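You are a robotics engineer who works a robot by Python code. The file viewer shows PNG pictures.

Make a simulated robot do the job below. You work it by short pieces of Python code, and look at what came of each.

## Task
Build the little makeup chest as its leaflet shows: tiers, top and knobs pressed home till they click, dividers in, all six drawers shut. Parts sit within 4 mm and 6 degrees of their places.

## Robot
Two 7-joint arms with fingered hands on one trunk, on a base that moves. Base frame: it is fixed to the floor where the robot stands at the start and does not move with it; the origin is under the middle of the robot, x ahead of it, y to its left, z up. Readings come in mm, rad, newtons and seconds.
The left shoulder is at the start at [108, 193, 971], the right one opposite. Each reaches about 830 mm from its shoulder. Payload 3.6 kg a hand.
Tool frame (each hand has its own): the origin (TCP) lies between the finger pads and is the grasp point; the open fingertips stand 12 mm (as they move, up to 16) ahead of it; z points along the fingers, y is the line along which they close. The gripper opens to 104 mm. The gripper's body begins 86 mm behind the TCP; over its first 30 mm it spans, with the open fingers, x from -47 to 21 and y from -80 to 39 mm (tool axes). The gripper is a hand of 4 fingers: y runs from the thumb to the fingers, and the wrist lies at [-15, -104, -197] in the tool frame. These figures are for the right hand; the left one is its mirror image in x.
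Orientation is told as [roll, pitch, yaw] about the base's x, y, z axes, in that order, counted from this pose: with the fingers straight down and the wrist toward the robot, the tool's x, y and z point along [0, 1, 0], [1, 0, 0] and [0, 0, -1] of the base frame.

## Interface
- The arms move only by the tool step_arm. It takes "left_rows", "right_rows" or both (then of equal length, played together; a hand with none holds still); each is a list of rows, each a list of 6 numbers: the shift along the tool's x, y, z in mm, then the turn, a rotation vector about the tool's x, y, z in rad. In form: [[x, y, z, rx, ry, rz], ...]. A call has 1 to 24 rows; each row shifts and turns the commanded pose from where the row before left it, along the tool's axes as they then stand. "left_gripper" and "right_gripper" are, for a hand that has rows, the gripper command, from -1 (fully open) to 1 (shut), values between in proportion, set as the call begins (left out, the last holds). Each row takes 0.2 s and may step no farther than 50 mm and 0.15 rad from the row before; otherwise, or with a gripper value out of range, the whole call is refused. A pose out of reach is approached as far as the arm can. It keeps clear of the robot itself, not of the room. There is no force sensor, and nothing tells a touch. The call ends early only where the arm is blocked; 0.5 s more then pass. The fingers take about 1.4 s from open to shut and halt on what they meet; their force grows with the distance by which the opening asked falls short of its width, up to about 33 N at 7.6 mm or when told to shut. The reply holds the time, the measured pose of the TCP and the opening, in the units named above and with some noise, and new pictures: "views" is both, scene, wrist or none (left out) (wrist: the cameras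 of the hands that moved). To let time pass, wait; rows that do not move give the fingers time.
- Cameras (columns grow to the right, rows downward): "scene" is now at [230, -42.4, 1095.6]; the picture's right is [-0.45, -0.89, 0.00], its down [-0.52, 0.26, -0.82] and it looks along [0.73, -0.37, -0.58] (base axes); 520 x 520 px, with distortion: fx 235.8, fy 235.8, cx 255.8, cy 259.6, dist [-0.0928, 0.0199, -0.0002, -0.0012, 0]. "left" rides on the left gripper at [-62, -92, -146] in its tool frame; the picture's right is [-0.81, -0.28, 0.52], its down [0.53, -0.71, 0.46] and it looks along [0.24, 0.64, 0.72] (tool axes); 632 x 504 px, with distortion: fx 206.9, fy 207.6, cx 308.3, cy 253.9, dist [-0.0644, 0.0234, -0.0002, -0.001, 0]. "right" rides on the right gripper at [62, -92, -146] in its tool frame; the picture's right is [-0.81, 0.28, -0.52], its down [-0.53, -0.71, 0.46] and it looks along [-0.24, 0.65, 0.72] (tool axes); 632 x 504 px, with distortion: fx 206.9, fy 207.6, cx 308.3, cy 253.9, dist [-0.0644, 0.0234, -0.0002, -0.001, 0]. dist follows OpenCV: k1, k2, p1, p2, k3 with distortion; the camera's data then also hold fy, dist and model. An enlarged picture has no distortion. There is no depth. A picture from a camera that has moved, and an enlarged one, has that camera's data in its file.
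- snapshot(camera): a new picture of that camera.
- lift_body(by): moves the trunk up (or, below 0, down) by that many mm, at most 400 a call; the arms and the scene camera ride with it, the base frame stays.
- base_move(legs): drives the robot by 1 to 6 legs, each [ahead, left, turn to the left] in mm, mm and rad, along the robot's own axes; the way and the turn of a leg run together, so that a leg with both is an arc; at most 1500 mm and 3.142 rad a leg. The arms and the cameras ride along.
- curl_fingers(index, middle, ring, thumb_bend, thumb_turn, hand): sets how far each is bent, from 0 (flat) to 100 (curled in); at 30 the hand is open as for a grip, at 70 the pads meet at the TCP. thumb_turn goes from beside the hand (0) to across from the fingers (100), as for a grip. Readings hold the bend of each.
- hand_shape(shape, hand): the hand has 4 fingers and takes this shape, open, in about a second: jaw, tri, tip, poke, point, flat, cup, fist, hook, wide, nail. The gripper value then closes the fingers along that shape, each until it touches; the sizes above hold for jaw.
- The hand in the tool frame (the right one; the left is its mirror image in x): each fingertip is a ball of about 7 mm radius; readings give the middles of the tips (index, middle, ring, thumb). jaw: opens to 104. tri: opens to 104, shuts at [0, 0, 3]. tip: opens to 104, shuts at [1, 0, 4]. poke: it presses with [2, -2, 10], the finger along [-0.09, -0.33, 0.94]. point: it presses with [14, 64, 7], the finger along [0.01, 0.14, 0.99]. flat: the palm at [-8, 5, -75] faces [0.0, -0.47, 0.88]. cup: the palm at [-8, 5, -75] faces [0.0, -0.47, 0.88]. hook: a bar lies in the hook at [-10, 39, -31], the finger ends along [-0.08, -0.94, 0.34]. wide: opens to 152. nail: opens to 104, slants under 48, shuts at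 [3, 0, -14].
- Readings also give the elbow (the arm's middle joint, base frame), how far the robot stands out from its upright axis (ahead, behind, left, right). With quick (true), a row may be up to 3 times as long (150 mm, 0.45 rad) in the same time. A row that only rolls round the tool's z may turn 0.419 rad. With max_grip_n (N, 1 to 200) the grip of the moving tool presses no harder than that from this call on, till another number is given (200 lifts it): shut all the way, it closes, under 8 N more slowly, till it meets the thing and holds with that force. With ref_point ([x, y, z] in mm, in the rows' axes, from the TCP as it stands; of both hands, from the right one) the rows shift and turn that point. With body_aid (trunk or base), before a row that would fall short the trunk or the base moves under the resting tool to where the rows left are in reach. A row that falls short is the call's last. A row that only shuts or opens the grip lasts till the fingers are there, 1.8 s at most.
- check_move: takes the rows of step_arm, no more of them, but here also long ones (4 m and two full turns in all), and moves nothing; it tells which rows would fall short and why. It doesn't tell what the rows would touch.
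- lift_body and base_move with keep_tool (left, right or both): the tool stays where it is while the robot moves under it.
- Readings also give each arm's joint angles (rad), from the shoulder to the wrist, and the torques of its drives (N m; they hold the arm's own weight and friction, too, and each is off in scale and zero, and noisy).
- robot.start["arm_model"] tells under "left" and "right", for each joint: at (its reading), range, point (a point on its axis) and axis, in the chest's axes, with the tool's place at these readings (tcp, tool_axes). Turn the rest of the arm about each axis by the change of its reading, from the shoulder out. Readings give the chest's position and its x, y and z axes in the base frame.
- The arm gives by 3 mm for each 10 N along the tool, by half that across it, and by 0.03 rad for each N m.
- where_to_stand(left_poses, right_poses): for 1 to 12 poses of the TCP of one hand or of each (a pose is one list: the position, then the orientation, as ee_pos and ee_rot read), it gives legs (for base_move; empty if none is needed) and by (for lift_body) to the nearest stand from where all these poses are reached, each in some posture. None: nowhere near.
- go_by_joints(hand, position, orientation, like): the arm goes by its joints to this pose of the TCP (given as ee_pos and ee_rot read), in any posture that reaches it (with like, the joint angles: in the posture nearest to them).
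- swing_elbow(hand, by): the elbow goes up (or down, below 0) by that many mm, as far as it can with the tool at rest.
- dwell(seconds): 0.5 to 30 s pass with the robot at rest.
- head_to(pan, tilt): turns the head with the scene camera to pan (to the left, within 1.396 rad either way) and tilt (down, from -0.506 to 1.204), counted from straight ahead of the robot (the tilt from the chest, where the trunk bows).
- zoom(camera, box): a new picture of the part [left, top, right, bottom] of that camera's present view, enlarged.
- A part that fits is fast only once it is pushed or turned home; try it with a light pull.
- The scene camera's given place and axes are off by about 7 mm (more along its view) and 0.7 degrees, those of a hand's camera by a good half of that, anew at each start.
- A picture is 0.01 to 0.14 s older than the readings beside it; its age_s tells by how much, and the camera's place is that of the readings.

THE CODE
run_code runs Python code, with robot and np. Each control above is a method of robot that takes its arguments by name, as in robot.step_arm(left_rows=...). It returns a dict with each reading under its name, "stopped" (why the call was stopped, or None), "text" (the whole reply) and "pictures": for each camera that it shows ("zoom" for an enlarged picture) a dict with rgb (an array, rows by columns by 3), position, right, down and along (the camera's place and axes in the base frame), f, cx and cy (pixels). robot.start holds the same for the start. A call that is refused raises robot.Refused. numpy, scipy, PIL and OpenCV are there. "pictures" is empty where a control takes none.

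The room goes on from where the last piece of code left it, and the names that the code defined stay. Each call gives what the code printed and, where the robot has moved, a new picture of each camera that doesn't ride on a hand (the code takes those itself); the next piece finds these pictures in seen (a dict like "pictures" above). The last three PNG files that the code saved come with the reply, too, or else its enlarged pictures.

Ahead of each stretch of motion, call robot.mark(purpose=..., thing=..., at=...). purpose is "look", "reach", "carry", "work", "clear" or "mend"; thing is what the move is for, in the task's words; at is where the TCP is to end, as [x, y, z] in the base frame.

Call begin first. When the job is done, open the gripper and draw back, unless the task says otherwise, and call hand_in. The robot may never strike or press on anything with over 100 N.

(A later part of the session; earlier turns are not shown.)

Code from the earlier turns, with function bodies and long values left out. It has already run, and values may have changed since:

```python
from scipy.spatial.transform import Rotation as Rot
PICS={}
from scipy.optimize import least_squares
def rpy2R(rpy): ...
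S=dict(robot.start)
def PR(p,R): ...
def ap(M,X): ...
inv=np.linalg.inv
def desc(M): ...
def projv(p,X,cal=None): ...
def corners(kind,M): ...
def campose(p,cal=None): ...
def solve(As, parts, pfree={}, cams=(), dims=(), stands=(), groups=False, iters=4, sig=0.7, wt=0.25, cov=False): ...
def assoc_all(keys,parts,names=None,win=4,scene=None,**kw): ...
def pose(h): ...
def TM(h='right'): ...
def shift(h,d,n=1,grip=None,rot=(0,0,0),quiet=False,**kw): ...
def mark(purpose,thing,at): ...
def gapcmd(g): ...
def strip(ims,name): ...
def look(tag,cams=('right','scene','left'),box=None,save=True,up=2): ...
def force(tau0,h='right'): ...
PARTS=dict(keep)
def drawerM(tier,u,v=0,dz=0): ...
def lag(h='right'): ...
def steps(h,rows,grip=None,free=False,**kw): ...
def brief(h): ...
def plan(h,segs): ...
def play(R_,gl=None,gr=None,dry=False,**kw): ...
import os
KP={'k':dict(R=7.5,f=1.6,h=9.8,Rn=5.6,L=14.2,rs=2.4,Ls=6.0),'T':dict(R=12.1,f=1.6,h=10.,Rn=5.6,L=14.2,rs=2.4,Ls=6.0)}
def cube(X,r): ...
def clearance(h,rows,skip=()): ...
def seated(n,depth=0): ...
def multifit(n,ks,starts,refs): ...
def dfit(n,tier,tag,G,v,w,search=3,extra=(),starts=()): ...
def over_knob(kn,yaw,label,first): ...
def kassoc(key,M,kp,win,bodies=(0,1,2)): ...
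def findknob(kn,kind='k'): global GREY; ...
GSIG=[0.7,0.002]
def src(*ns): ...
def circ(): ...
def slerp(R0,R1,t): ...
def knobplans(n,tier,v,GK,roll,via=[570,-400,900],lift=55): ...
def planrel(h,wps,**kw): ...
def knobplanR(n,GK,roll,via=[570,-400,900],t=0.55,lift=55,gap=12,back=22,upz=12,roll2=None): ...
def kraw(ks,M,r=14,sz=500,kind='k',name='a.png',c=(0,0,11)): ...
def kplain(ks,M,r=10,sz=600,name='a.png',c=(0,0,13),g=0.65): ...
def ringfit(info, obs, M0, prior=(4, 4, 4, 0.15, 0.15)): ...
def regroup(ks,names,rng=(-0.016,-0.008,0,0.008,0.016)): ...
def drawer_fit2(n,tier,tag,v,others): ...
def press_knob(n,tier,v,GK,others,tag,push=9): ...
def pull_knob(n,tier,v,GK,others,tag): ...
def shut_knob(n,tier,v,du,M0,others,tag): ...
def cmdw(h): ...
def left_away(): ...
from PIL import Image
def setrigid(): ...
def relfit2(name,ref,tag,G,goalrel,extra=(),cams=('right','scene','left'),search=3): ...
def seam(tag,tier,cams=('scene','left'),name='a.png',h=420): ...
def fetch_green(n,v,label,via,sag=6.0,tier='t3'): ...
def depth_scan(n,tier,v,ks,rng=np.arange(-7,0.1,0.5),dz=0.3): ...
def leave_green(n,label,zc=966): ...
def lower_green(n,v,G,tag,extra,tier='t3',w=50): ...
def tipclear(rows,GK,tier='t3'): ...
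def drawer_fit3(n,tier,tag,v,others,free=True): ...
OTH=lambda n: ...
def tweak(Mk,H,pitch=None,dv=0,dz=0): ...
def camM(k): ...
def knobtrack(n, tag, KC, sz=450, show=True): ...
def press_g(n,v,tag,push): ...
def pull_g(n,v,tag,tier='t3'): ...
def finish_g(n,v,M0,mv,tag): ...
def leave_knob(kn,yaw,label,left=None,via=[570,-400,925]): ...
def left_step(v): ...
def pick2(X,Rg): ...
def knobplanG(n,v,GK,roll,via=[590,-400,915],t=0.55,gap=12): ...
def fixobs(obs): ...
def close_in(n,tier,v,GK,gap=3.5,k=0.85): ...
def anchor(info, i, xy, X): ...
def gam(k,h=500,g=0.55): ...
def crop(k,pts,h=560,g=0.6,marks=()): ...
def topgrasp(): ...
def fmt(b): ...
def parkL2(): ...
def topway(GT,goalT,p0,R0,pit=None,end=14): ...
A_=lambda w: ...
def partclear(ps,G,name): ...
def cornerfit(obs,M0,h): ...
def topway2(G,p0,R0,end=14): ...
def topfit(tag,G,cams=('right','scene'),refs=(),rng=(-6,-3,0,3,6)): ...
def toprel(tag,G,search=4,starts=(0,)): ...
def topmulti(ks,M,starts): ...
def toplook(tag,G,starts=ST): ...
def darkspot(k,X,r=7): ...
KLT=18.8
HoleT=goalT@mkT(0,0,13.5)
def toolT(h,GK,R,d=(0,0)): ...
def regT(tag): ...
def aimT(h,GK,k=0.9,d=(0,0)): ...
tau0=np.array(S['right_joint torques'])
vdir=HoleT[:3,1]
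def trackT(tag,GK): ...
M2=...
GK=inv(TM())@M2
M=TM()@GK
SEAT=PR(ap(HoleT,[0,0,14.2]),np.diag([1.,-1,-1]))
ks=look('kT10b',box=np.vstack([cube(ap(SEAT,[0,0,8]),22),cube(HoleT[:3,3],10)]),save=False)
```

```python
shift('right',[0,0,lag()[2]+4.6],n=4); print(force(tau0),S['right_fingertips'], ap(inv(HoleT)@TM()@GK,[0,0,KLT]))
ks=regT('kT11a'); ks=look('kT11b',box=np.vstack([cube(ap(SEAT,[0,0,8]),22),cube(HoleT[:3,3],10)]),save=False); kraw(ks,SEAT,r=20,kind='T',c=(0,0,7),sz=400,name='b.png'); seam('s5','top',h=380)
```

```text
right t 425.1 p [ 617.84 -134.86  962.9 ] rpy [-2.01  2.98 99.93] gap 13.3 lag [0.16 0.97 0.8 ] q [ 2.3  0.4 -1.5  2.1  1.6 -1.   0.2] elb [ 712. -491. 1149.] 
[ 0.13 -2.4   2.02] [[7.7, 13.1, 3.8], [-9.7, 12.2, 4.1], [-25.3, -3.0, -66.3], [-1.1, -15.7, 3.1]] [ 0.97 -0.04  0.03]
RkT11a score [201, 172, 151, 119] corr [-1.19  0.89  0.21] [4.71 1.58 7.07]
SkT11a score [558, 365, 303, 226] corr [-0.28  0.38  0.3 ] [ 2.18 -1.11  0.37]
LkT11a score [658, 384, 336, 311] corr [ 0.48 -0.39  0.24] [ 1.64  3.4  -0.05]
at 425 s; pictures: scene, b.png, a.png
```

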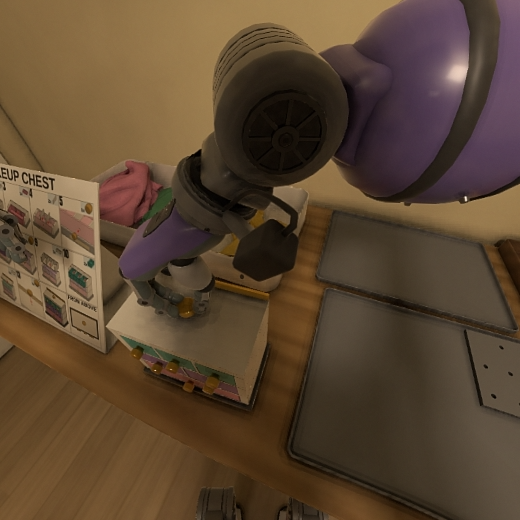

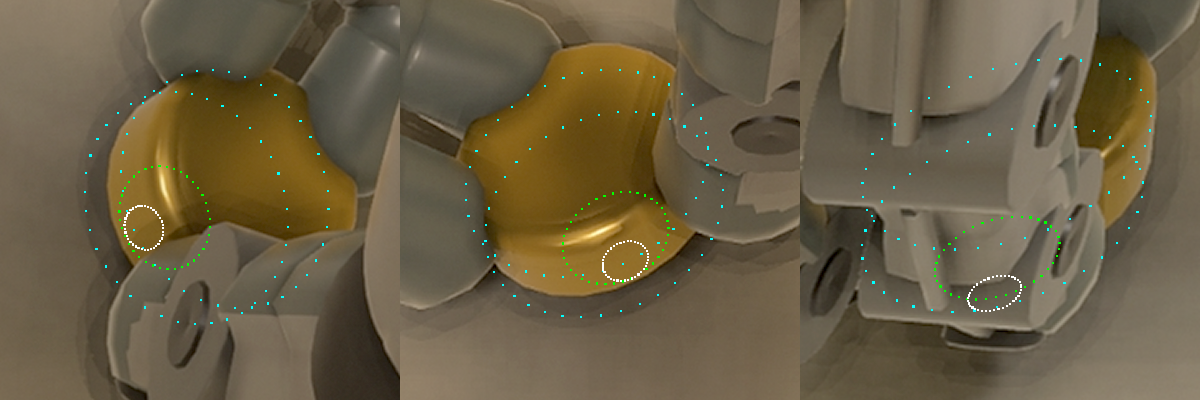

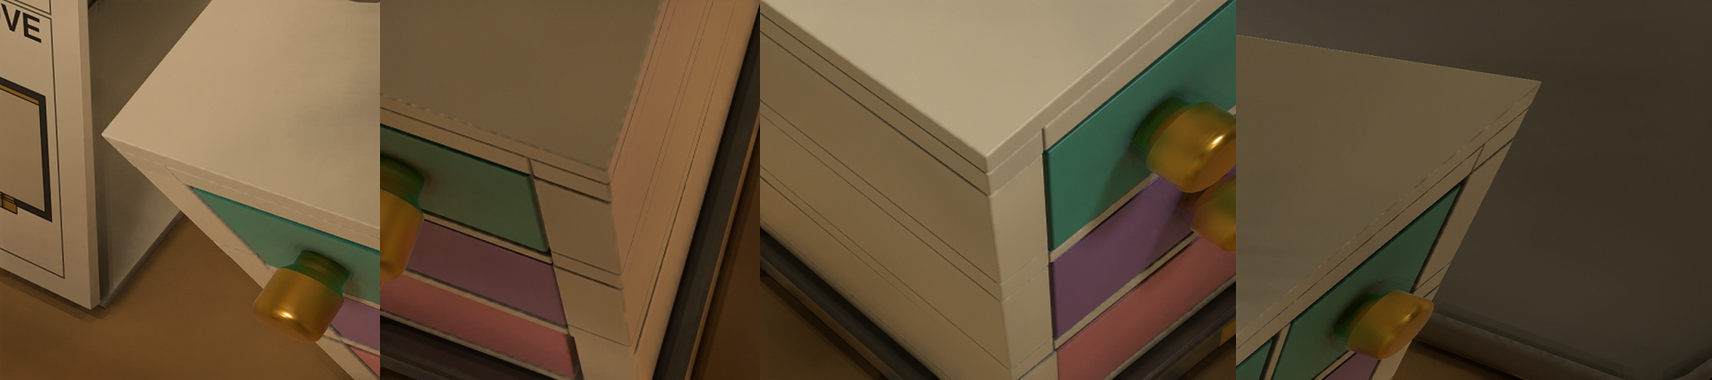

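```python
def goldedge(k,M,kind='T',win=7,rings=None):
    P_=PICS[k]; im=P_['rgb'].astype(float); from scipy.ndimage import map_coordinates,gaussian_filter
    g=gaussian_filter((im[...,0]-im[...,2])/(im.sum(2)+30),1.0); out=[]; cp=campose(P_)[0]; K=KP[kind]
    for rad,z,sgn in ((K['R']-0.3,0.8,1),(K['R'],9.2,-1)):
        for t in np.linspace(0,2*np.pi,90,endpoint=False):
            nl=np.array([np.cos(t),np.sin(t),0]); X=ap(M,nl*rad+[0,0,z]); d=(cp-X)/np.linalg.norm(cp-X); dl=M[:3,:3].T@d; s=nl@dl*np.sign(-dl[2])
            if sgn*s>-0.05: continue
            q=projv(P_,X)[0]; tg=projv(P_,X+M[:3,:3]@np.array([-nl[1],nl[0],0])*0.2)[0]-q; tg/=np.linalg.norm(tg); nn=np.array([tg[1],-tg[0]]); c=projv(P_,ap(M,[0,0,5]))[0]; nn*=np.sign(nn@(q-c))
            sc=np.linalg.norm(projv(P_,X+campose(P_)[1][:,0])[0]-q); ts=np.arange(-win,win+.01,.05)*0.15*sc; Q=q+ts[:,None]*nn; pr=map_coordinates(g,Q[:,::-1].T,order=1); j=np.argmin(np.gradient(pr))
            if j<5 or j>len(ts)-6: continue
            go=map_coordinates(g,(Q[j]+nn*0.8*sc)[::-1,None],order=1)[0]; gi=map_coordinates(g,(Q[j]-nn*0.8*sc)[::-1,None],order=1)[0]
            if gi>0.3 and 0.1<go<0.27: out.append((k,nl*rad+[0,0,z],Q[j],nn,sc))
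    return out
def goldfit(ks,M,kind='T',pr=(3,3,3,.02,.02)):
    for win in (12,6,4):
        O=sum([goldedge(k,M,kind,win) for k in ks],[])
        f=lambda x:np.r_[[(projv(PICS[k],ap(M@PR(x[:3],Rot.from_rotvec([x[3],x[4],0]).as_matrix()),X))[0]-q)@nn/sc/0.15 for k,X,q,nn,sc in O],x/np.array(pr)]
        s=least_squares(f,np.zeros(5),loss='soft_l1',x_scale=[1,1,1,.05,.05]); M=M@PR(s.x[:3],Rot.from_rotvec([s.x[3],s.x[4],0]).as_matrix())
    return M,[sum(o[0]==k for o in O) for k in ks],np.median(np.abs(s.fun[:-5]))*0.15
for tag,h in (('kT6',8),('kT7b',4),('kT8b',4),('kT9b',1),('kT10b',0),('kT11b',4)):
    M_,cnt,med=goldfit(['S'+tag,'L'+tag],PR(ap(HoleT,[0,-1.2*(h>7),14.2+h]),np.diag([1.,-1,-1]))); E=inv(HoleT)@M_
    print(tag,'mid xy',ap(E,[0,0,5])[:2],'above seat %.2f'%(ap(E,[0,0,5])[2]+5-14.2),'axis',np.degrees(E[:2,2]),cnt,round(med,2))
print('fingertips above the top now',ap(inv(HoleT)@TM(),np.array(S['right_fingertips'])[[0,1,3]])[:,2]-7)
```

```text
kT6 mid xy [ 0.02 -1.41] above seat 7.67 axis [ 2.7  -1.43] [49, 13] 0.06
kT7b mid xy [0.4  0.04] above seat 3.51 axis [ 1.87 -0.18] [49, 11] 0.06
kT8b mid xy [ 0.27 -0.09] above seat 3.23 axis [ 3.79 -1.03] [51, 10] 0.09
kT9b mid xy [-0.16  0.24] above seat -0.18 axis [1.98 0.08] [50, 11] 0.05
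kT10b mid xy [-0.34  0.25] above seat -0.04 axis [2.11 1.21] [54, 9] 0.08
kT11b mid xy [ 0.16 -0.13] above seat 3.62 axis [ 2.89 -1.18] [49, 12] 0.07
fingertips above the top now [5.71 6.06 8.21]
at 425 s; pictures: none, as the robot has not moved
```

```python
VS={'pink':('t1',None),'p1':('t2',39.75),'p2':('t2',-39.75),'g1':('t3',53),'g2':('t3',0),'g3':('t3',-53)}
def drawers_now(tag,cams=('scene','left')):
    C_=np.vstack([corners(*PARTS['top']),corners(*PARTS['t1'])]); ks=look(tag,cams,box=np.vstack([C_+[-16,0,10],C_-[0,0,4]]),save=False); names=['top','t3','t2','t1']+list(VS)
    regroup(ks,names,rng=(-0.012,-0.004,0.004,0.012)); old=list(GSIG); GSIG[1]=0.004
    for win in (3,2):
        As=assoc_all(ks,PARTS,names=names,win=win); o=solve(As,PARTS,{m:[0,1] for m in VS},groups=True,iters=2)
    GSIG[:]=old
    for m,(t_,v_) in VS.items(): print(m,(inv(drawerM(t_,0,v_ or 0))@PARTS[m][1])[:3,3].round(2),end=' | ')
    print(o['med']); return ks
ks=drawers_now('dr1'); rows_=[]
for m in VS:
    Ms=seated(m); kk=look('kn'+m,('scene','left'),box=cube(ap(Ms,[0,0,7]),16),save=False); kraw(kk,Ms,r=13,sz=300,c=(0,0,7),name='t.png'); rows_.append(np.array(Image.open('t.png')))
Image.fromarray(np.vstack([np.hstack(rows_[:3]),np.hstack(rows_[3:])])).save('a.png'); os.remove('t.png')
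```

```text
Sdr1 score [813, 558, 412, 357] corr [-0.69  0.73  0.15] [2.87 0.54 0.9 ]
Ldr1 score [941, 608, 507, 439] corr [ 0.75 -0.28 -0.24] [2.12 1.36 0.62]
pink [-0.93  5.86  0.  ] | p1 [-1.03  0.03  0.  ] | p2 [-1.68 -1.16  0.  ] | g1 [-1.1   0.04  0.  ] | g2 [-1.03  0.32  0.  ] | g3 [-1.84  1.24  0.  ] | 0.4490048848689766
at 425 s; pictures: a.png
```

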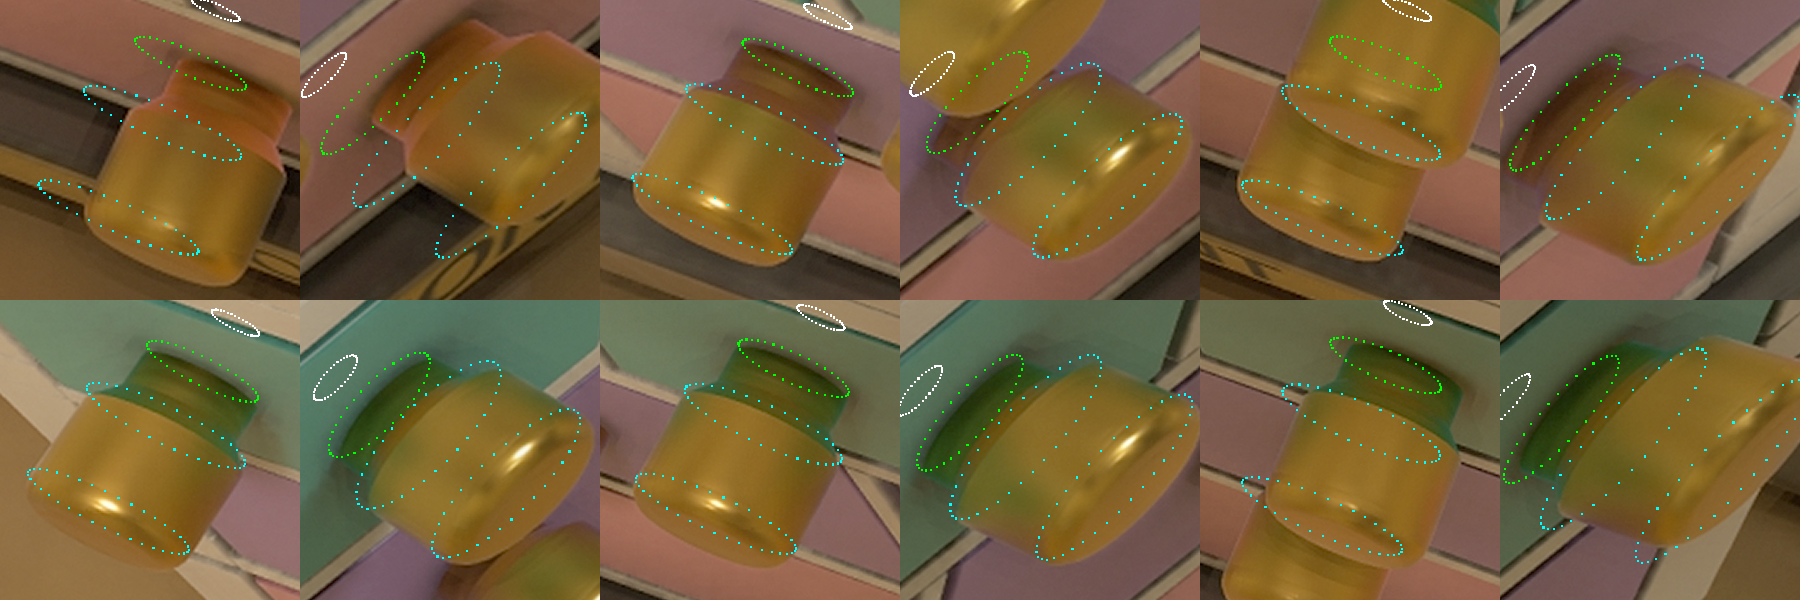

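```python
PARTS['pink']=(PARTS['pink'][0],drawerM('t1',-1.2,1.3)); PARTS['g3']=(PARTS['g3'][0],drawerM('t3',-1.5,-53))
mark('mend','top knob',pose('right')[0]+[0,0,8])
shift('right',[0,0,8],n=2)
def knobT(tag,h,xy=(0,0)):
    regT(tag+'a'); M0=PR(ap(HoleT,[xy[0],xy[1],14.2+h]),np.diag([1.,-1,-1])); ks=look(tag+'b',box=np.vstack([cube(ap(M0,[0,0,8]),22),cube(HoleT[:3,3],10)]),save=False)
    M_,cnt,med=goldfit(ks[1:],M0); M_,cnt,med=goldfit(ks[1:],M_); E=inv(HoleT)@M_; m=ap(E,[0,0,5]); h=m[2]+5-14.2
    print('mid xy',m[:2],'above seat %.2f'%h,'axis',np.degrees(E[:2,2]),cnt,round(med,2),'F',force(tau0)); kraw(ks,M_,r=20,kind='T',c=(0,0,7),sz=360); return m[:2],h
xy,h=knobT('kT12',11)
```

```text
right t 425.8 p [ 617.44 -135.35  970.9 ] rpy [ -1.95   2.98 100.05] gap 13.2 lag [-0.25  0.45  0.8 ] q [ 2.3  0.4 -1.5  2.1  1.7 -1.1  0.2] elb [ 710. -489. 1150.] 
RkT12a score [239, 176, 148, 124] corr [-1.2   0.53 -0.44] [5.02 3.79 8.2 ]
SkT12a score [600, 354, 301, 228] corr [-0.25  0.52  0.42] [ 2.19 -1.01  1.21]
LkT12a score [504, 464, 332, 274] corr [-0.55 -0.99  0.31] [1.74 4.23 2.1 ]
mid xy [-0.02 -0.53] above seat 11.66 axis [ 2.2  -3.36] [52, 11] 0.09 F [-0.11 -1.08  1.41]
at 426 s; pictures: scene, a.png
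```

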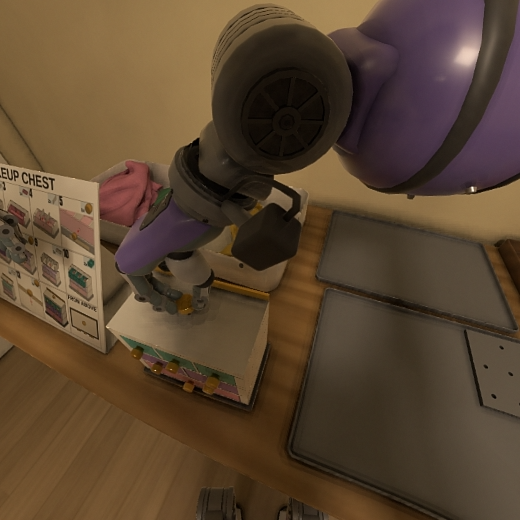

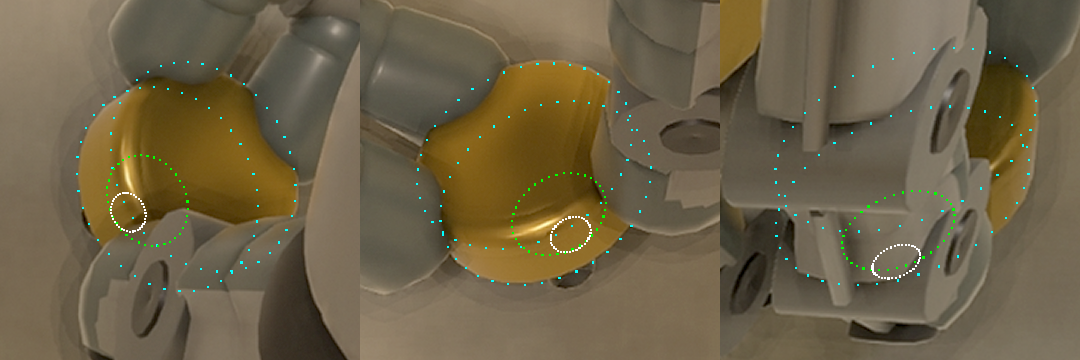

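```python
mark('work','top knob',pose('right')[0]-[0,0,11.7])
shift('right',[0,0,-5.8],n=3)
xy,h=knobT('kT13',6.3)
```

```text
right t 426.8 p [ 617.73 -135.75  964.8 ] rpy [ -1.95   2.98 100.05] gap 13.2 lag [0.04 0.06 0.5 ] q [ 2.4  0.4 -1.5  2.1  1.7 -1.   0.2] elb [ 711. -487. 1149.] 
RkT13a score [192, 163, 132, 119] corr [-0.38 -0.05  0.78] [ 7.47 -1.76 10.21]
SkT13a score [595, 370, 294, 231] corr [-0.28  0.4   0.25] [ 2.19 -1.04  1.09]
LkT13a score [537, 478, 338, 291] corr [-0.55 -0.95  0.47] [1.92 4.51 1.96]
mid xy [ 0.42 -1.05] above seat 5.69 axis [ 2.02 -0.78] [50, 12] 0.07 F [-0.38 -0.8   1.05]
at 427 s; pictures: scene, a.png
```

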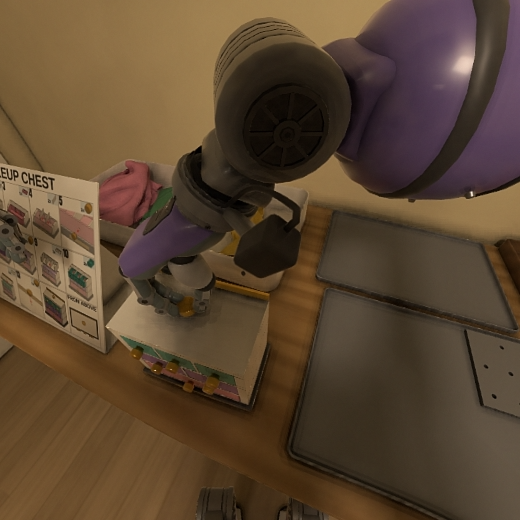

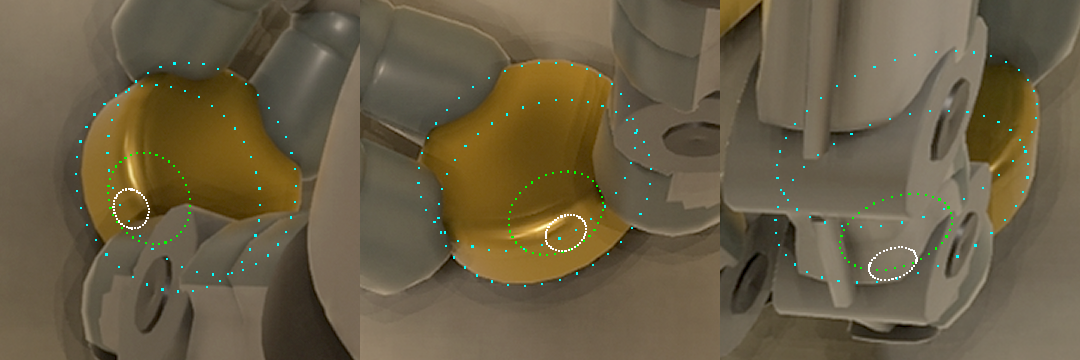

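```python
tau0=np.array(S['right_joint torques']); R=pose('right')[1]
d1=R.T@(vdir*0.8-HoleT[:3,0]*0.5+[0,0,-0.6]); d2=R.T@np.array([0,0,-4.0])
steps('right',[list(d1/2)+[0,0,0]]*2+[list(d2/3)+[0,0,0]]*3); brief('right')
xy,h=knobT('kT14',2.5)
```

```text
right t 428.1 p [ 616.36 -133.83  961.  ] rpy [ -1.95   2.98 100.05] gap 14.1 lag [-0.89  1.17  1.3 ] q [ 2.3  0.4 -1.5  2.1  1.6 -1.   0.2] elb [ 711. -488. 1149.] 
RkT14a score [237, 184, 143, 129] corr [ 0.23 -0.93  1.31] [-5.12 -9.22  3.77]
SkT14a score [613, 380, 297, 229] corr [-0.27  0.46  0.4 ] [ 1.98 -0.75  1.22]
LkT14a score [520, 465, 340, 280] corr [-0.5  -0.97  0.34] [1.69 4.16 1.98]
mid xy [-0.18  0.32] above seat 1.51 axis [ 2.22 -1.42] [50, 7] 0.06 F [ 0.37 -0.57 -0.87]
at 428 s; pictures: scene, a.png
```

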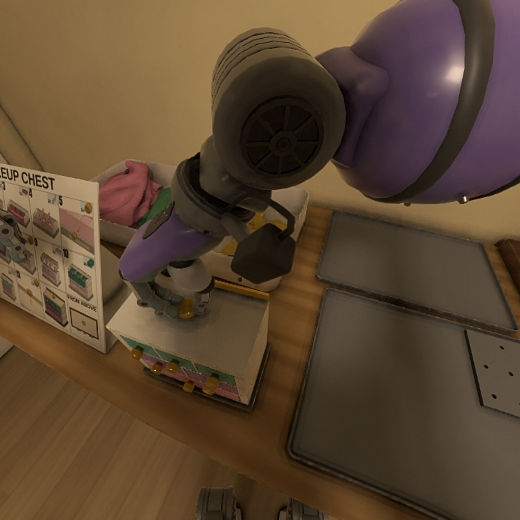

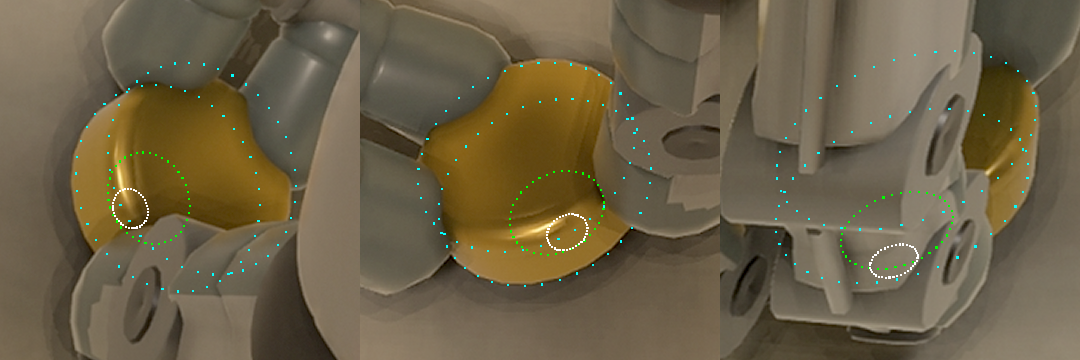

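```python
shift('right',[0,0,-2.5],n=1); xy,h=knobT('kT15',1.0)
shift('right',[0,0,-2.5],n=1); xy,h=knobT('kT16',0.5)
shift('right',[0,0,-7.5],n=3); xy,h=knobT('kT17',0.0); print('fingertips above the top',ap(inv(HoleT)@TM(),np.array(S['right_fingertips'])[[0,1,3]])[:,2]-7)
```

```text
right t 428.6 p [ 615.87 -133.52  960.4 ] rpy [ -2.12   2.92 100.05] gap 14.4 lag [-1.38  1.48  3.2 ] q [ 2.3  0.4 -1.5  2.1  1.6 -1.   0.2] elb [ 712. -489. 1148.] 
RkT15a score [227, 164, 133, 127] corr [-0.51 -0.5   0.93] [ -8.77 -10.11   3.16]
SkT15a score [613, 358, 299, 226] corr [-0.36  0.6   0.27] [ 2.66 -0.61  1.1 ]
LkT15a score [519, 466, 338, 289] corr [-0.48 -0.97  0.38] [1.83 4.27 1.8 ]
mid xy [-0.38  0.01] above seat 0.28 axis [ 1.79 -1.48] [51, 9] 0.07 F [ 0.78 -0.65 -3.37]
right t 429.1 p [ 616.07 -133.53  960.  ] rpy [-1.95  2.81 99.99] gap 14.5 lag [-1.18  1.49  5.3 ] q [ 2.3  0.4 -1.5  2.1  1.6 -1.   0.2] elb [ 712. -489. 1148.] 
RkT16a score [243, 167, 154, 126] corr [-1.07  0.69 -0.16] [5.43 1.42 7.04]
SkT16a score [627, 366, 304, 227] corr [-0.3   0.42  0.53] [ 1.79 -0.72  1.25]
LkT16a score [529, 456, 344, 292] corr [-0.46 -1.04  0.45] [1.75 4.32 1.96]
mid xy [-0.29 -0.17] above seat 0.15 axis [0.44 1.49] [51, 8] 0.05 F [ 2.41 -1.77 -7.71]
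right t 429.9 p [ 616.66 -133.84  958.6 ] rpy [-2.46  2.46 99.82] gap 15.0 lag [-0.59  1.23 11.4 ] q [ 2.3  0.4 -1.5  2.1  1.6 -1.   0.2] elb [ 709. -490. 1145.] 
RkT17a score [222, 170, 149, 137] corr [-1.37  0.77  0.44] [ 1.36 -2.27  2.94]
SkT17a score [595, 343, 302, 230] corr [-0.27  0.36  0.21] [ 2.22 -0.78  1.14]
LkT17a score [635, 409, 356, 280] corr [-0.41 -0.1   0.04] [ 2.16 -0.94 -1.7 ]
mid xy [-0.05  0.21] above seat -0.14 axis [0.69 3.14] [54, 7] 0.06 F [ -0.41  -0.39 -20.33]
fingertips above the top [3.   4.57 4.64]
at 430 s; pictures: scene, a.png
```

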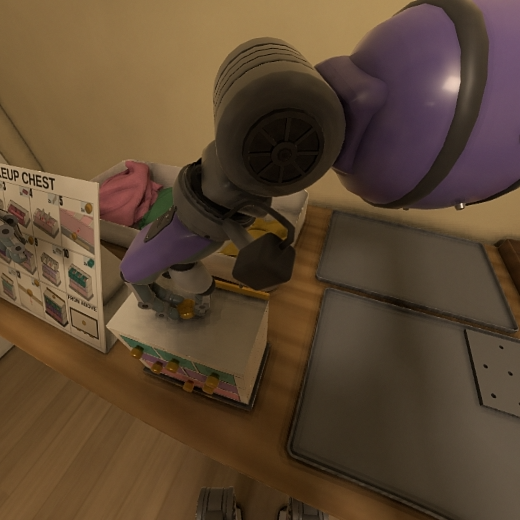

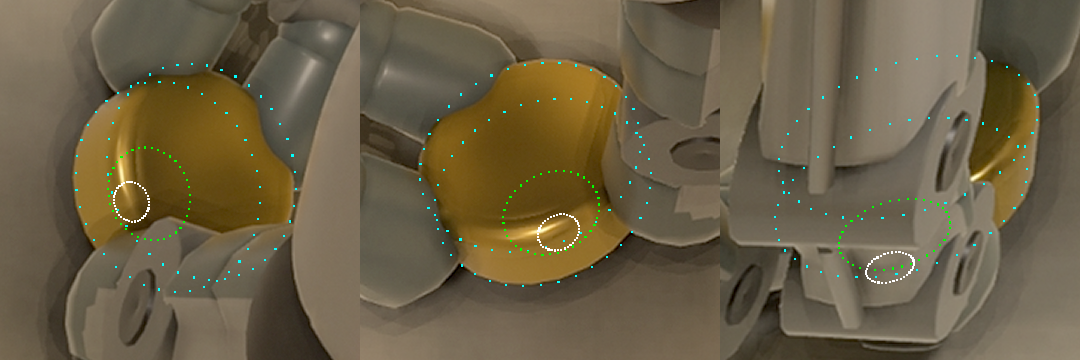

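```python
shift('right',[0,0,11.0],n=3); xy,h=knobT('kT18',0.0)
shift('right',[0,0,1.6],n=1); xy,h=knobT('kT19',0.3)
```

```text
right t 430.7 p [ 618.34 -135.16  958.7 ] rpy [-1.95  2.98 99.93] gap 15.2 lag [ 1.01 -0.25  0.51] q [ 2.3  0.4 -1.5  2.1  1.6 -1.   0.2] elb [ 713. -488. 1144.] 
RkT18a score [220, 160, 144, 121] corr [ 0.   -1.64  0.68] [-3.73 -9.46  4.79]
SkT18a score [593, 345, 309, 243] corr [-0.26  0.48  0.32] [ 2.21 -0.75  0.93]
LkT18a score [534, 391, 339, 304] corr [-0.86 -0.7   0.11] [0.91 4.44 1.3 ]
mid xy [-0.33 -0.14] above seat 0.28 axis [0.67 2.82] [52, 9] 0.06 F [ 0.01 -0.86  1.25]
right t 431.0 p [ 618.14 -135.36  958.9 ] rpy [-1.95  2.98 99.93] gap 15.1 lag [ 0.81 -0.45 -0.89] q [ 2.3  0.4 -1.5  2.1  1.6 -1.   0.2] elb [ 713. -488. 1144.] 
RkT19a score [216, 173, 151, 129] corr [-0.49 -0.18 -0.27] [9.33 0.16 9.03]
SkT19a score [597, 360, 296, 224] corr [-0.27  0.43  0.31] [ 1.99 -0.72  0.94]
LkT19a score [555, 388, 337, 310] corr [-0.83 -0.7   0.15] [0.68 4.4  0.99]
mid xy [-0.3  -0.13] above seat 0.25 axis [0.78 1.55] [52, 7] 0.07 F [-1.45 -2.62  3.44]
at 431 s; pictures: scene, a.png
```

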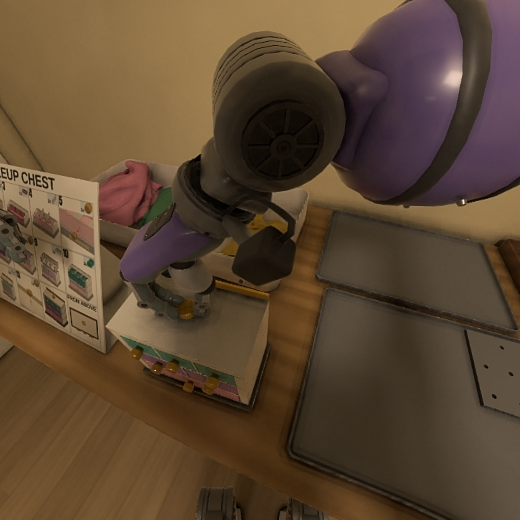

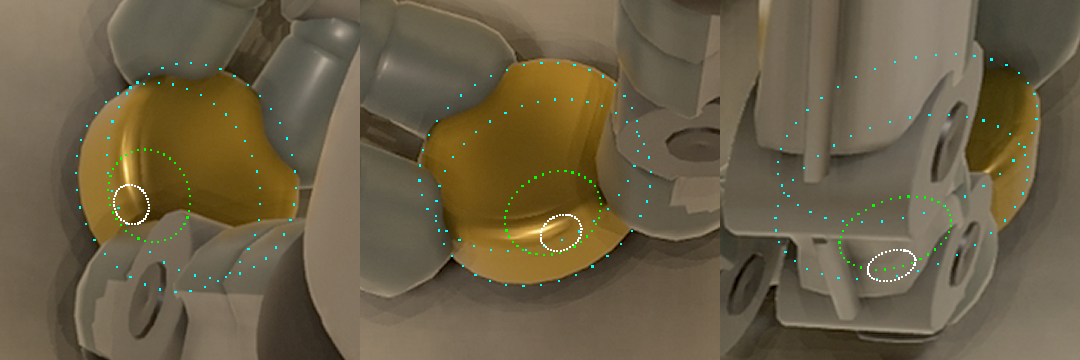

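```python
shift('right',[0,0,1.0],n=1); xy,h=knobT('kT20',0.3)
```

```text
right t 431.6 p [ 617.66 -134.15  962.7 ] rpy [-1.95  2.98 99.93] gap 14.8 lag [0.33 0.75 1.91] q [ 2.3  0.4 -1.5  2.1  1.6 -1.   0.2] elb [ 712. -485. 1146.] 
RkT20a score [206, 154, 131, 99] corr [-1.03 -0.15  0.12] [9.35 3.52 9.47]
SkT20a score [589, 373, 289, 220] corr [-0.3   0.48  0.05] [ 2.7  -0.82  0.97]
LkT20a score [532, 403, 341, 284] corr [-0.87 -0.68  0.03] [0.77 4.17 1.04]
mid xy [-0.89 -0.06] above seat 3.72 axis [ 1.83 -0.82] [51, 10] 0.07 F [-0.15 -0.54  0.54]
at 432 s; pictures: scene, a.png
```

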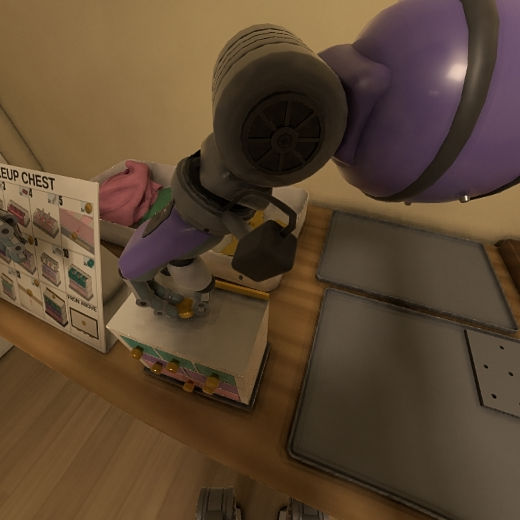

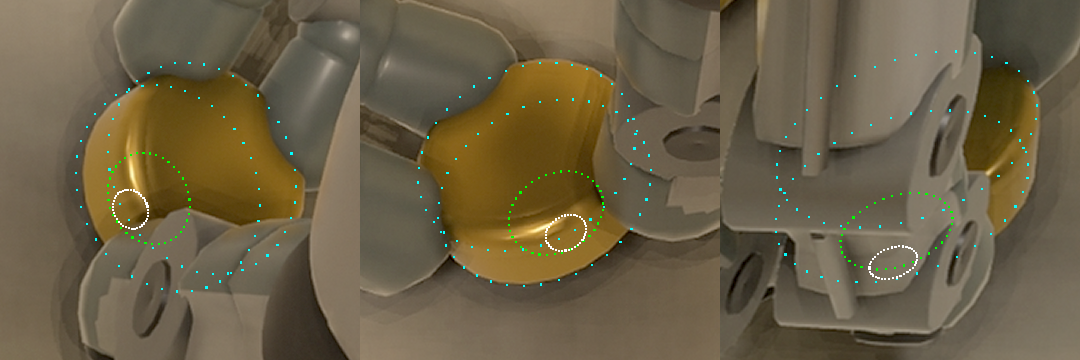

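```python
mark('mend','top knob',pose('right')[0]+[0,0,8])
shift('right',HoleT[:3,0]*0.5+[0,0,8],n=2)
mark('work','top knob',pose('right')[0]-[0,0,11.7])
shift('right',[0,0,-5.6],n=3)
xy,h=knobT('kT21',6.0)
```

```text
right t 432.3 p [ 616.87 -133.14  968.3 ] rpy [-2.01  2.98 99.99] gap 13.6 lag [-0.95  1.77 -0.5 ] q [ 2.4  0.4 -1.5  2.1  1.7 -1.   0.2] elb [ 711. -486. 1154.] 
right t 433.2 p [ 617.87 -133.16  964.1 ] rpy [ -1.78   3.21 100.11] gap 13.6 lag [0.05 1.78 0.9 ] q [ 2.3  0.4 -1.5  2.1  1.6 -1.   0.2] elb [ 713. -488. 1145.] 
RkT21a score [246, 160, 139, 123] corr [-0.34 -0.44  0.06] [6.86 1.79 8.  ]
SkT21a score [610, 359, 303, 234] corr [-0.28  0.42  0.37] [ 2.01 -0.83  1.18]
LkT21a score [517, 382, 336, 300] corr [-0.89 -0.61  0.12] [1.22 4.21 1.57]
mid xy [0.06 0.29] above seat 5.14 axis [1.37 0.78] [48, 10] 0.05 F [ 0.56 -0.72 -0.  ]
at 433 s; pictures: scene, a.png
```

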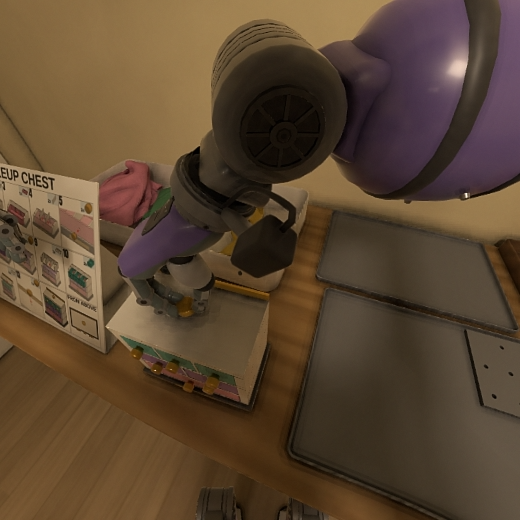

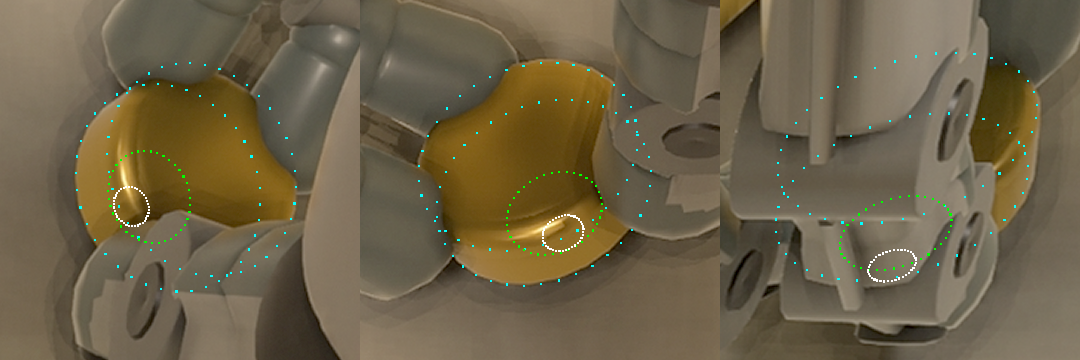

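```python
tau0=np.array(S['right_joint torques'])
shift('right',-vdir*0.2+[0,0,-3.6],n=3); xy,h=knobT('kT22',1.6)
zn=cmdw('right')[0][2]-h+0.2
if h<2.4:
    shift('right',[0,0,-h-8.5],n=4); xy,h=knobT('kT23',0.0); print('neutral command z',zn,cmdw('right')[0][2])
```

```text
right t 434.1 p [ 617.47 -132.95  960.7 ] rpy [-1.89  3.09 99.93] gap 13.5 lag [-0.34  2.18  1.11] q [ 2.3  0.4 -1.5  2.1  1.6 -1.   0.2] elb [ 710. -488. 1150.] 
RkT22a score [223, 183, 168, 134] corr [ 0.23 -0.13 -0.06] [1.75 3.7  8.91]
SkT22a score [613, 345, 300, 230] corr [-0.26  0.55  0.3 ] [ 2.42 -0.76  1.32]
LkT22a score [519, 385, 346, 304] corr [-0.96 -0.76  0.11] [0.68 4.4  1.55]
mid xy [-0.37  0.01] above seat 1.74 axis [2.   0.47] [51, 8] 0.07 F [-0.15 -0.1  -0.49]
right t 435.2 p [ 617.27 -133.35  958.2 ] rpy [-2.12  2.75 99.93] gap 13.7 lag [-0.55  1.8   8.84] q [ 2.3  0.4 -1.5  2.1  1.6 -1.   0.2] elb [ 712. -489. 1143.] 
RkT23a score [221, 161, 135, 123] corr [-0.95  0.11 -0.2 ] [5.04 0.8  5.98]
SkT23a score [588, 377, 304, 223] corr [-0.35  0.42  0.27] [ 2.29 -0.81  0.94]
LkT23a score [647, 386, 342, 290] corr [-0.33  0.06 -0.42] [-2.88  2.63  0.37]
mid xy [-0.09  0.16] above seat -0.14 axis [0.1  2.99] [55, 10] 0.06 F [ -1.04  -0.33 -16.49]
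neutral command z 958.0564727872064 949.3564878554761
at 435 s; pictures: scene, a.png
```

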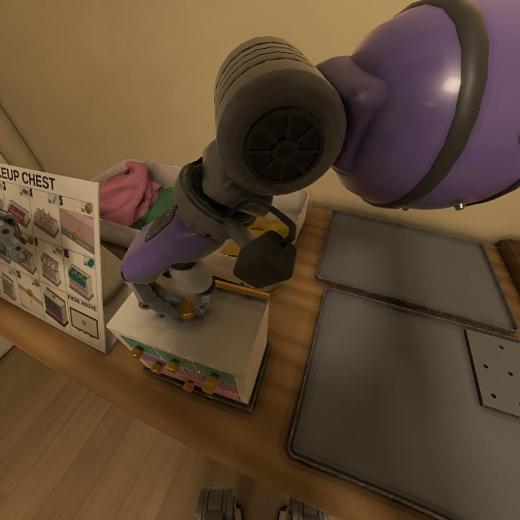

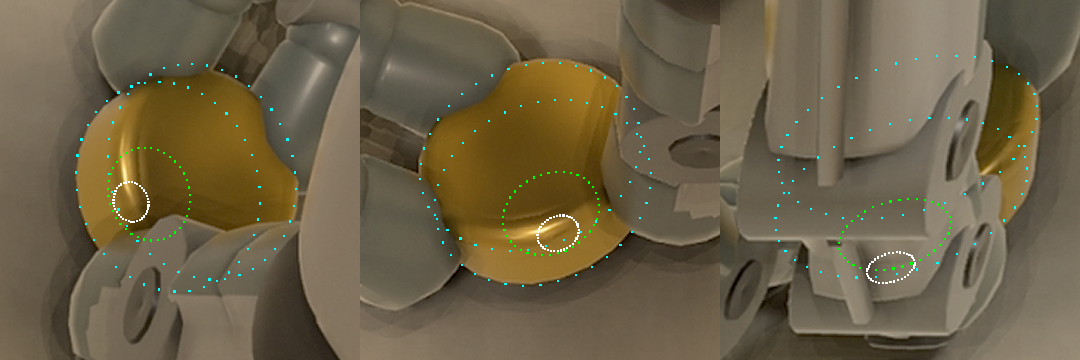

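```python
R=pose('right')[1]; steps('right',[list(R.T@np.array([0,0,d]))+[0,0,0] for d in (3.5,3.0,1.9,0.9,0.5)]); brief('right')
xy,h=knobT('kT24',0.3)
```

```text
right t 436.4 p [ 617.05 -134.74  959.6 ] rpy [-1.95  3.04 99.88] gap 13.3 lag [-0.79  0.32  0.44] q [ 2.3  0.4 -1.5  2.1  1.6 -1.   0.2] elb [ 710. -490. 1143.] 
RkT24a score [235, 164, 152, 114] corr [-1.14  0.45 -0.26] [6.01 1.95 6.54]
SkT24a score [581, 353, 288, 223] corr [-0.24  0.52  0.17] [ 2.47 -0.96  0.99]
LkT24a score [631, 437, 343, 304] corr [-0.38 -0.25 -0.04] [3.26 3.03 1.17]
mid xy [-0.21  0.01] above seat 0.15 axis [0.26 3.66] [51, 9] 0.06 F [-2.58 -2.07  3.2 ]
at 436 s; pictures: scene, a.png
```

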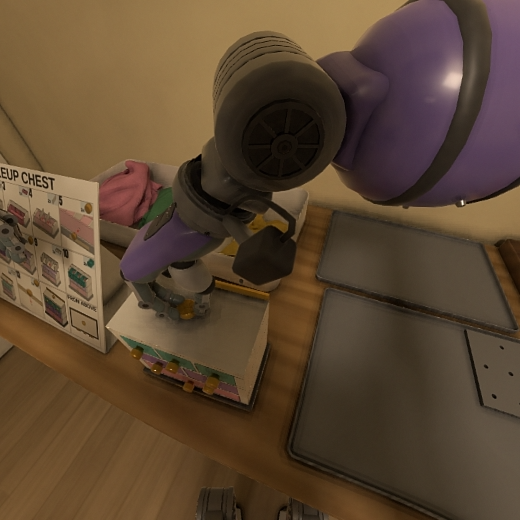

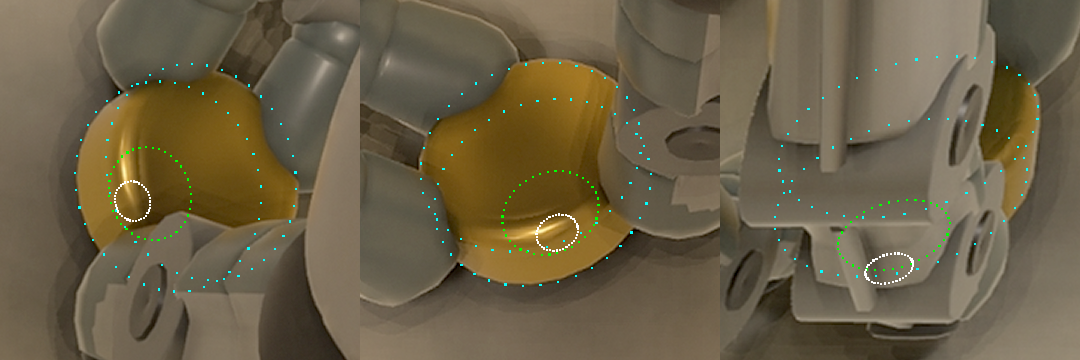

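```python
p,R=pose('right'); mark('clear','top knob',[640,-420,1010])
shift('right',[0,0,-2.6],n=1,quiet=True)
shift('right',[0,0,0],n=1,grip=gapcmd(50),max_grip_n=200,quiet=True); print(S['right_finger_gap'],S['right_fingertips'])
if S['right_finger_gap']<44: shift('right',[0,0,0],n=2,quiet=True); print(S['right_finger_gap'])
assert S['right_finger_gap']>40
p,R=cmdw('right')
rr=plan('right',[([(p+[0,0,26],R)],dict(v=14,w=0.1,blend=5,ease=False)),([(p+[0,-10,55],R),(np.array([690,-400,1010.]),rpy2R([0,0,1.2]))],dict(v=40,w=0.14,blend=20))])
clearance('right',rr); play({'right':rr})
ks=drawers_now('fin1',cams=('scene','left','right'))
strip([gam(k,560,0.8) for k in ks],'a.png')
```

```text
52.5 [[7.6, 36.6, 4.3], [-9.1, 31.6, 3.8], [-25.2, -7.0, -55.4], [-0.1, -32.8, 3.2]]
right clearance (mm,row,pt) {'top': (33, 0, 10)}
right t 441.9 p [ 691.24 -400.75 1012.1 ] rpy [-0.23  0.06 68.88] gap 50.5 lag [ 0.87 -0.53  1.47] q [ 2.4  1.4 -1.3  2.4  1.9 -1.2  0.1] elb [ 552. -744. 1115.] 
Sfin1 score [944, 639, 490, 455] corr [-0.96  0.9   0.33] [3.01 1.13 0.62]
Lfin1 score [974, 693, 579, 490] corr [-0.22 -0.44 -0.61] [2.98 0.81 2.71]
Rfin1 score [411, 269, 226, 176] corr [-0.74 -1.08  0.31] [-0.06 -2.08  0.64]
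pink [-0.9   1.13  0.  ] | p1 [-1.16  0.19  0.  ] | p2 [-1.73 -0.8   0.  ] | g1 [-1.19 -0.35  0.  ] | g2 [-1.06  0.29  0.  ] | g3 [-1.26 -0.14  0.  ] | 0.45850944904907615
at 442 s; pictures: scene, a.png
```

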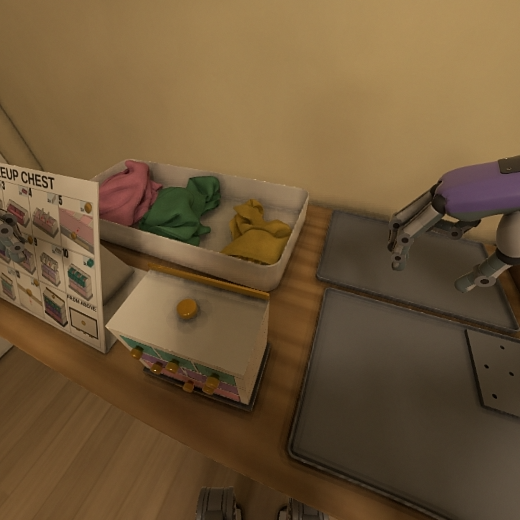

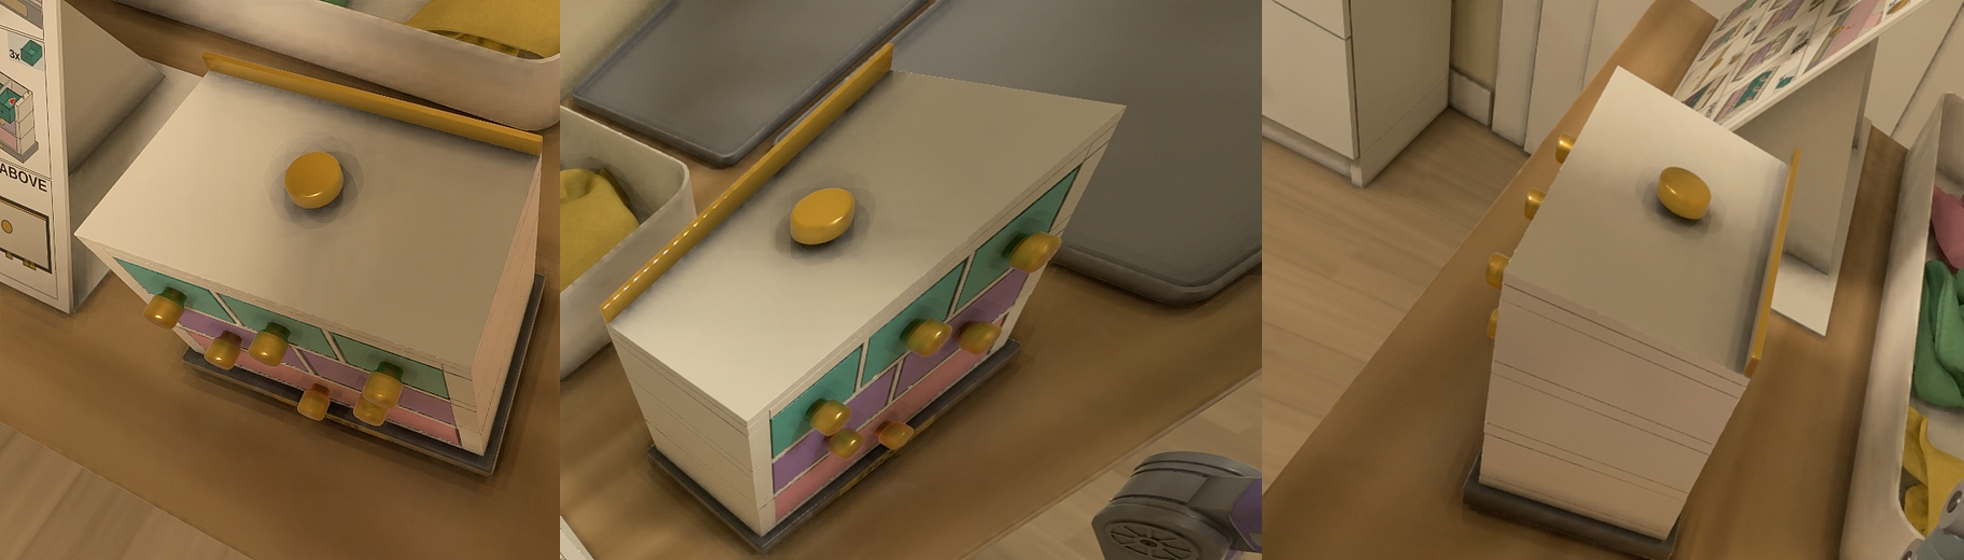

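```python
ks=look('finT',box=cube(ap(SEAT,[0,0,7]),22),save=False)
M_,cnt,med=goldfit(ks,SEAT,pr=(3,3,3,.1,.1)); E=inv(HoleT)@M_; m=ap(E,[0,0,5]); print('top knob xy',m[:2],'above seat %.2f'%(m[2]+5-14.2),'axis',np.degrees(E[:2,2]),cnt,round(med,2))
kraw(ks,SEAT,r=20,kind='T',c=(0,0,7),sz=380,name='b.png'); rows_=[]
for m in VS:
    Ms=seated(m); kk=look('kf'+m,('scene','left'),box=cube(ap(Ms,[0,0,7]),16),save=False); kraw(kk,Ms,r=13,sz=300,c=(0,0,7),name='t.png'); rows_.append(np.array(Image.open('t.png')))
Image.fromarray(np.vstack([np.hstack(rows_[:3]),np.hstack(rows_[3:])])).save('a.png'); os.remove('t.png')
print(desc(PARTS['t1'][1]), S['right_finger_gap'],S['left_finger_gap'])
```

```text
top knob xy [-0.22 -0.07] above seat -0.53 axis [1.15 1.05] [87, 80, 76] 0.15
p=[ 617.01 -135.45  799.95] rpy(deg)=[ 0.    0.   -4.14] 50.5 71.2
at 442 s; pictures: b.png, a.png
```

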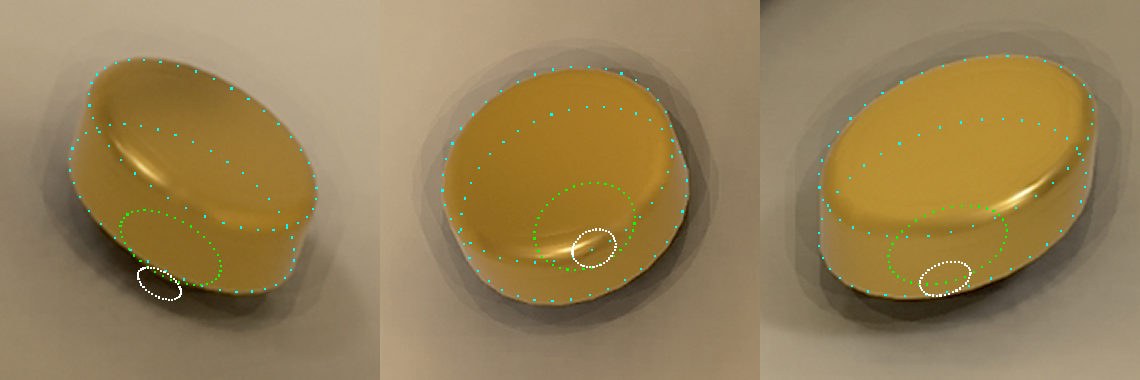

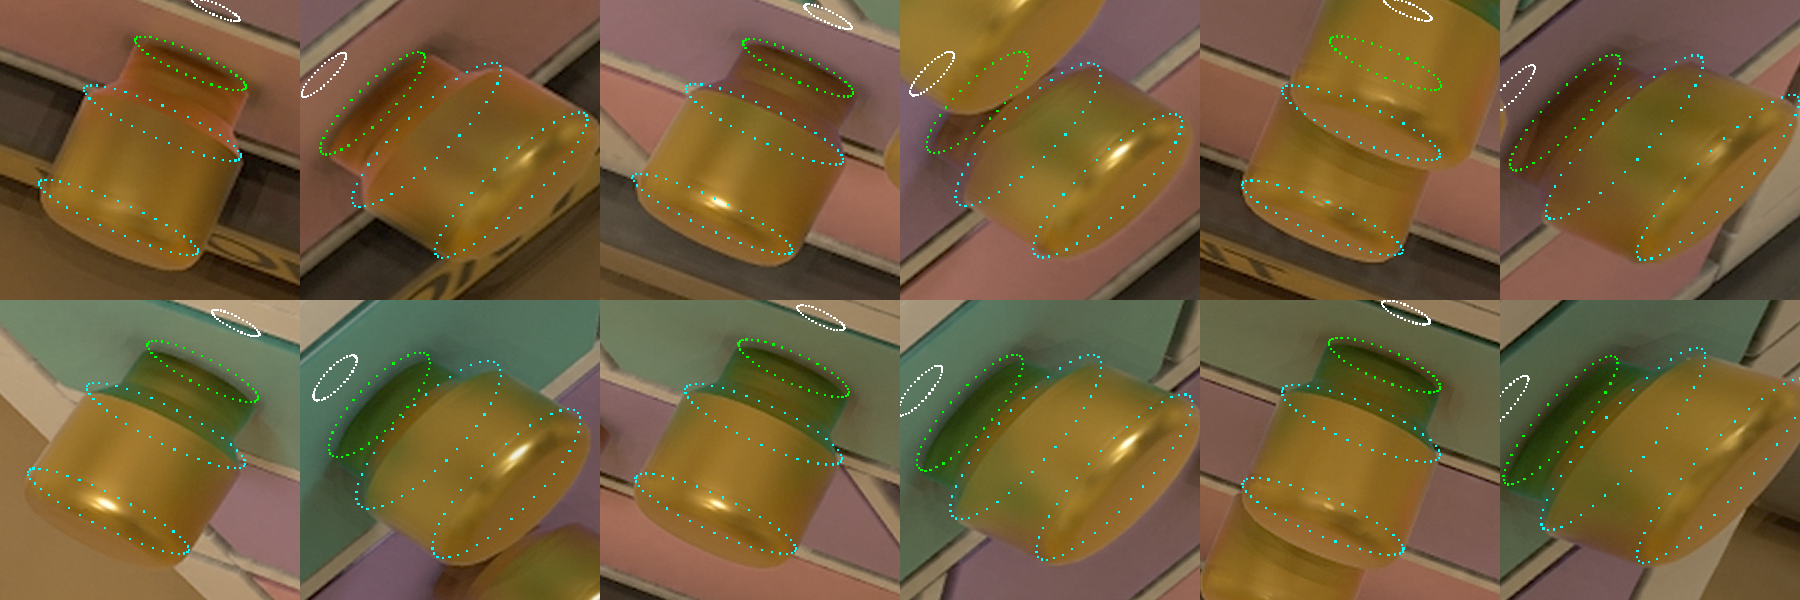

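Request:
hand_in()

```text
Handed in.
```

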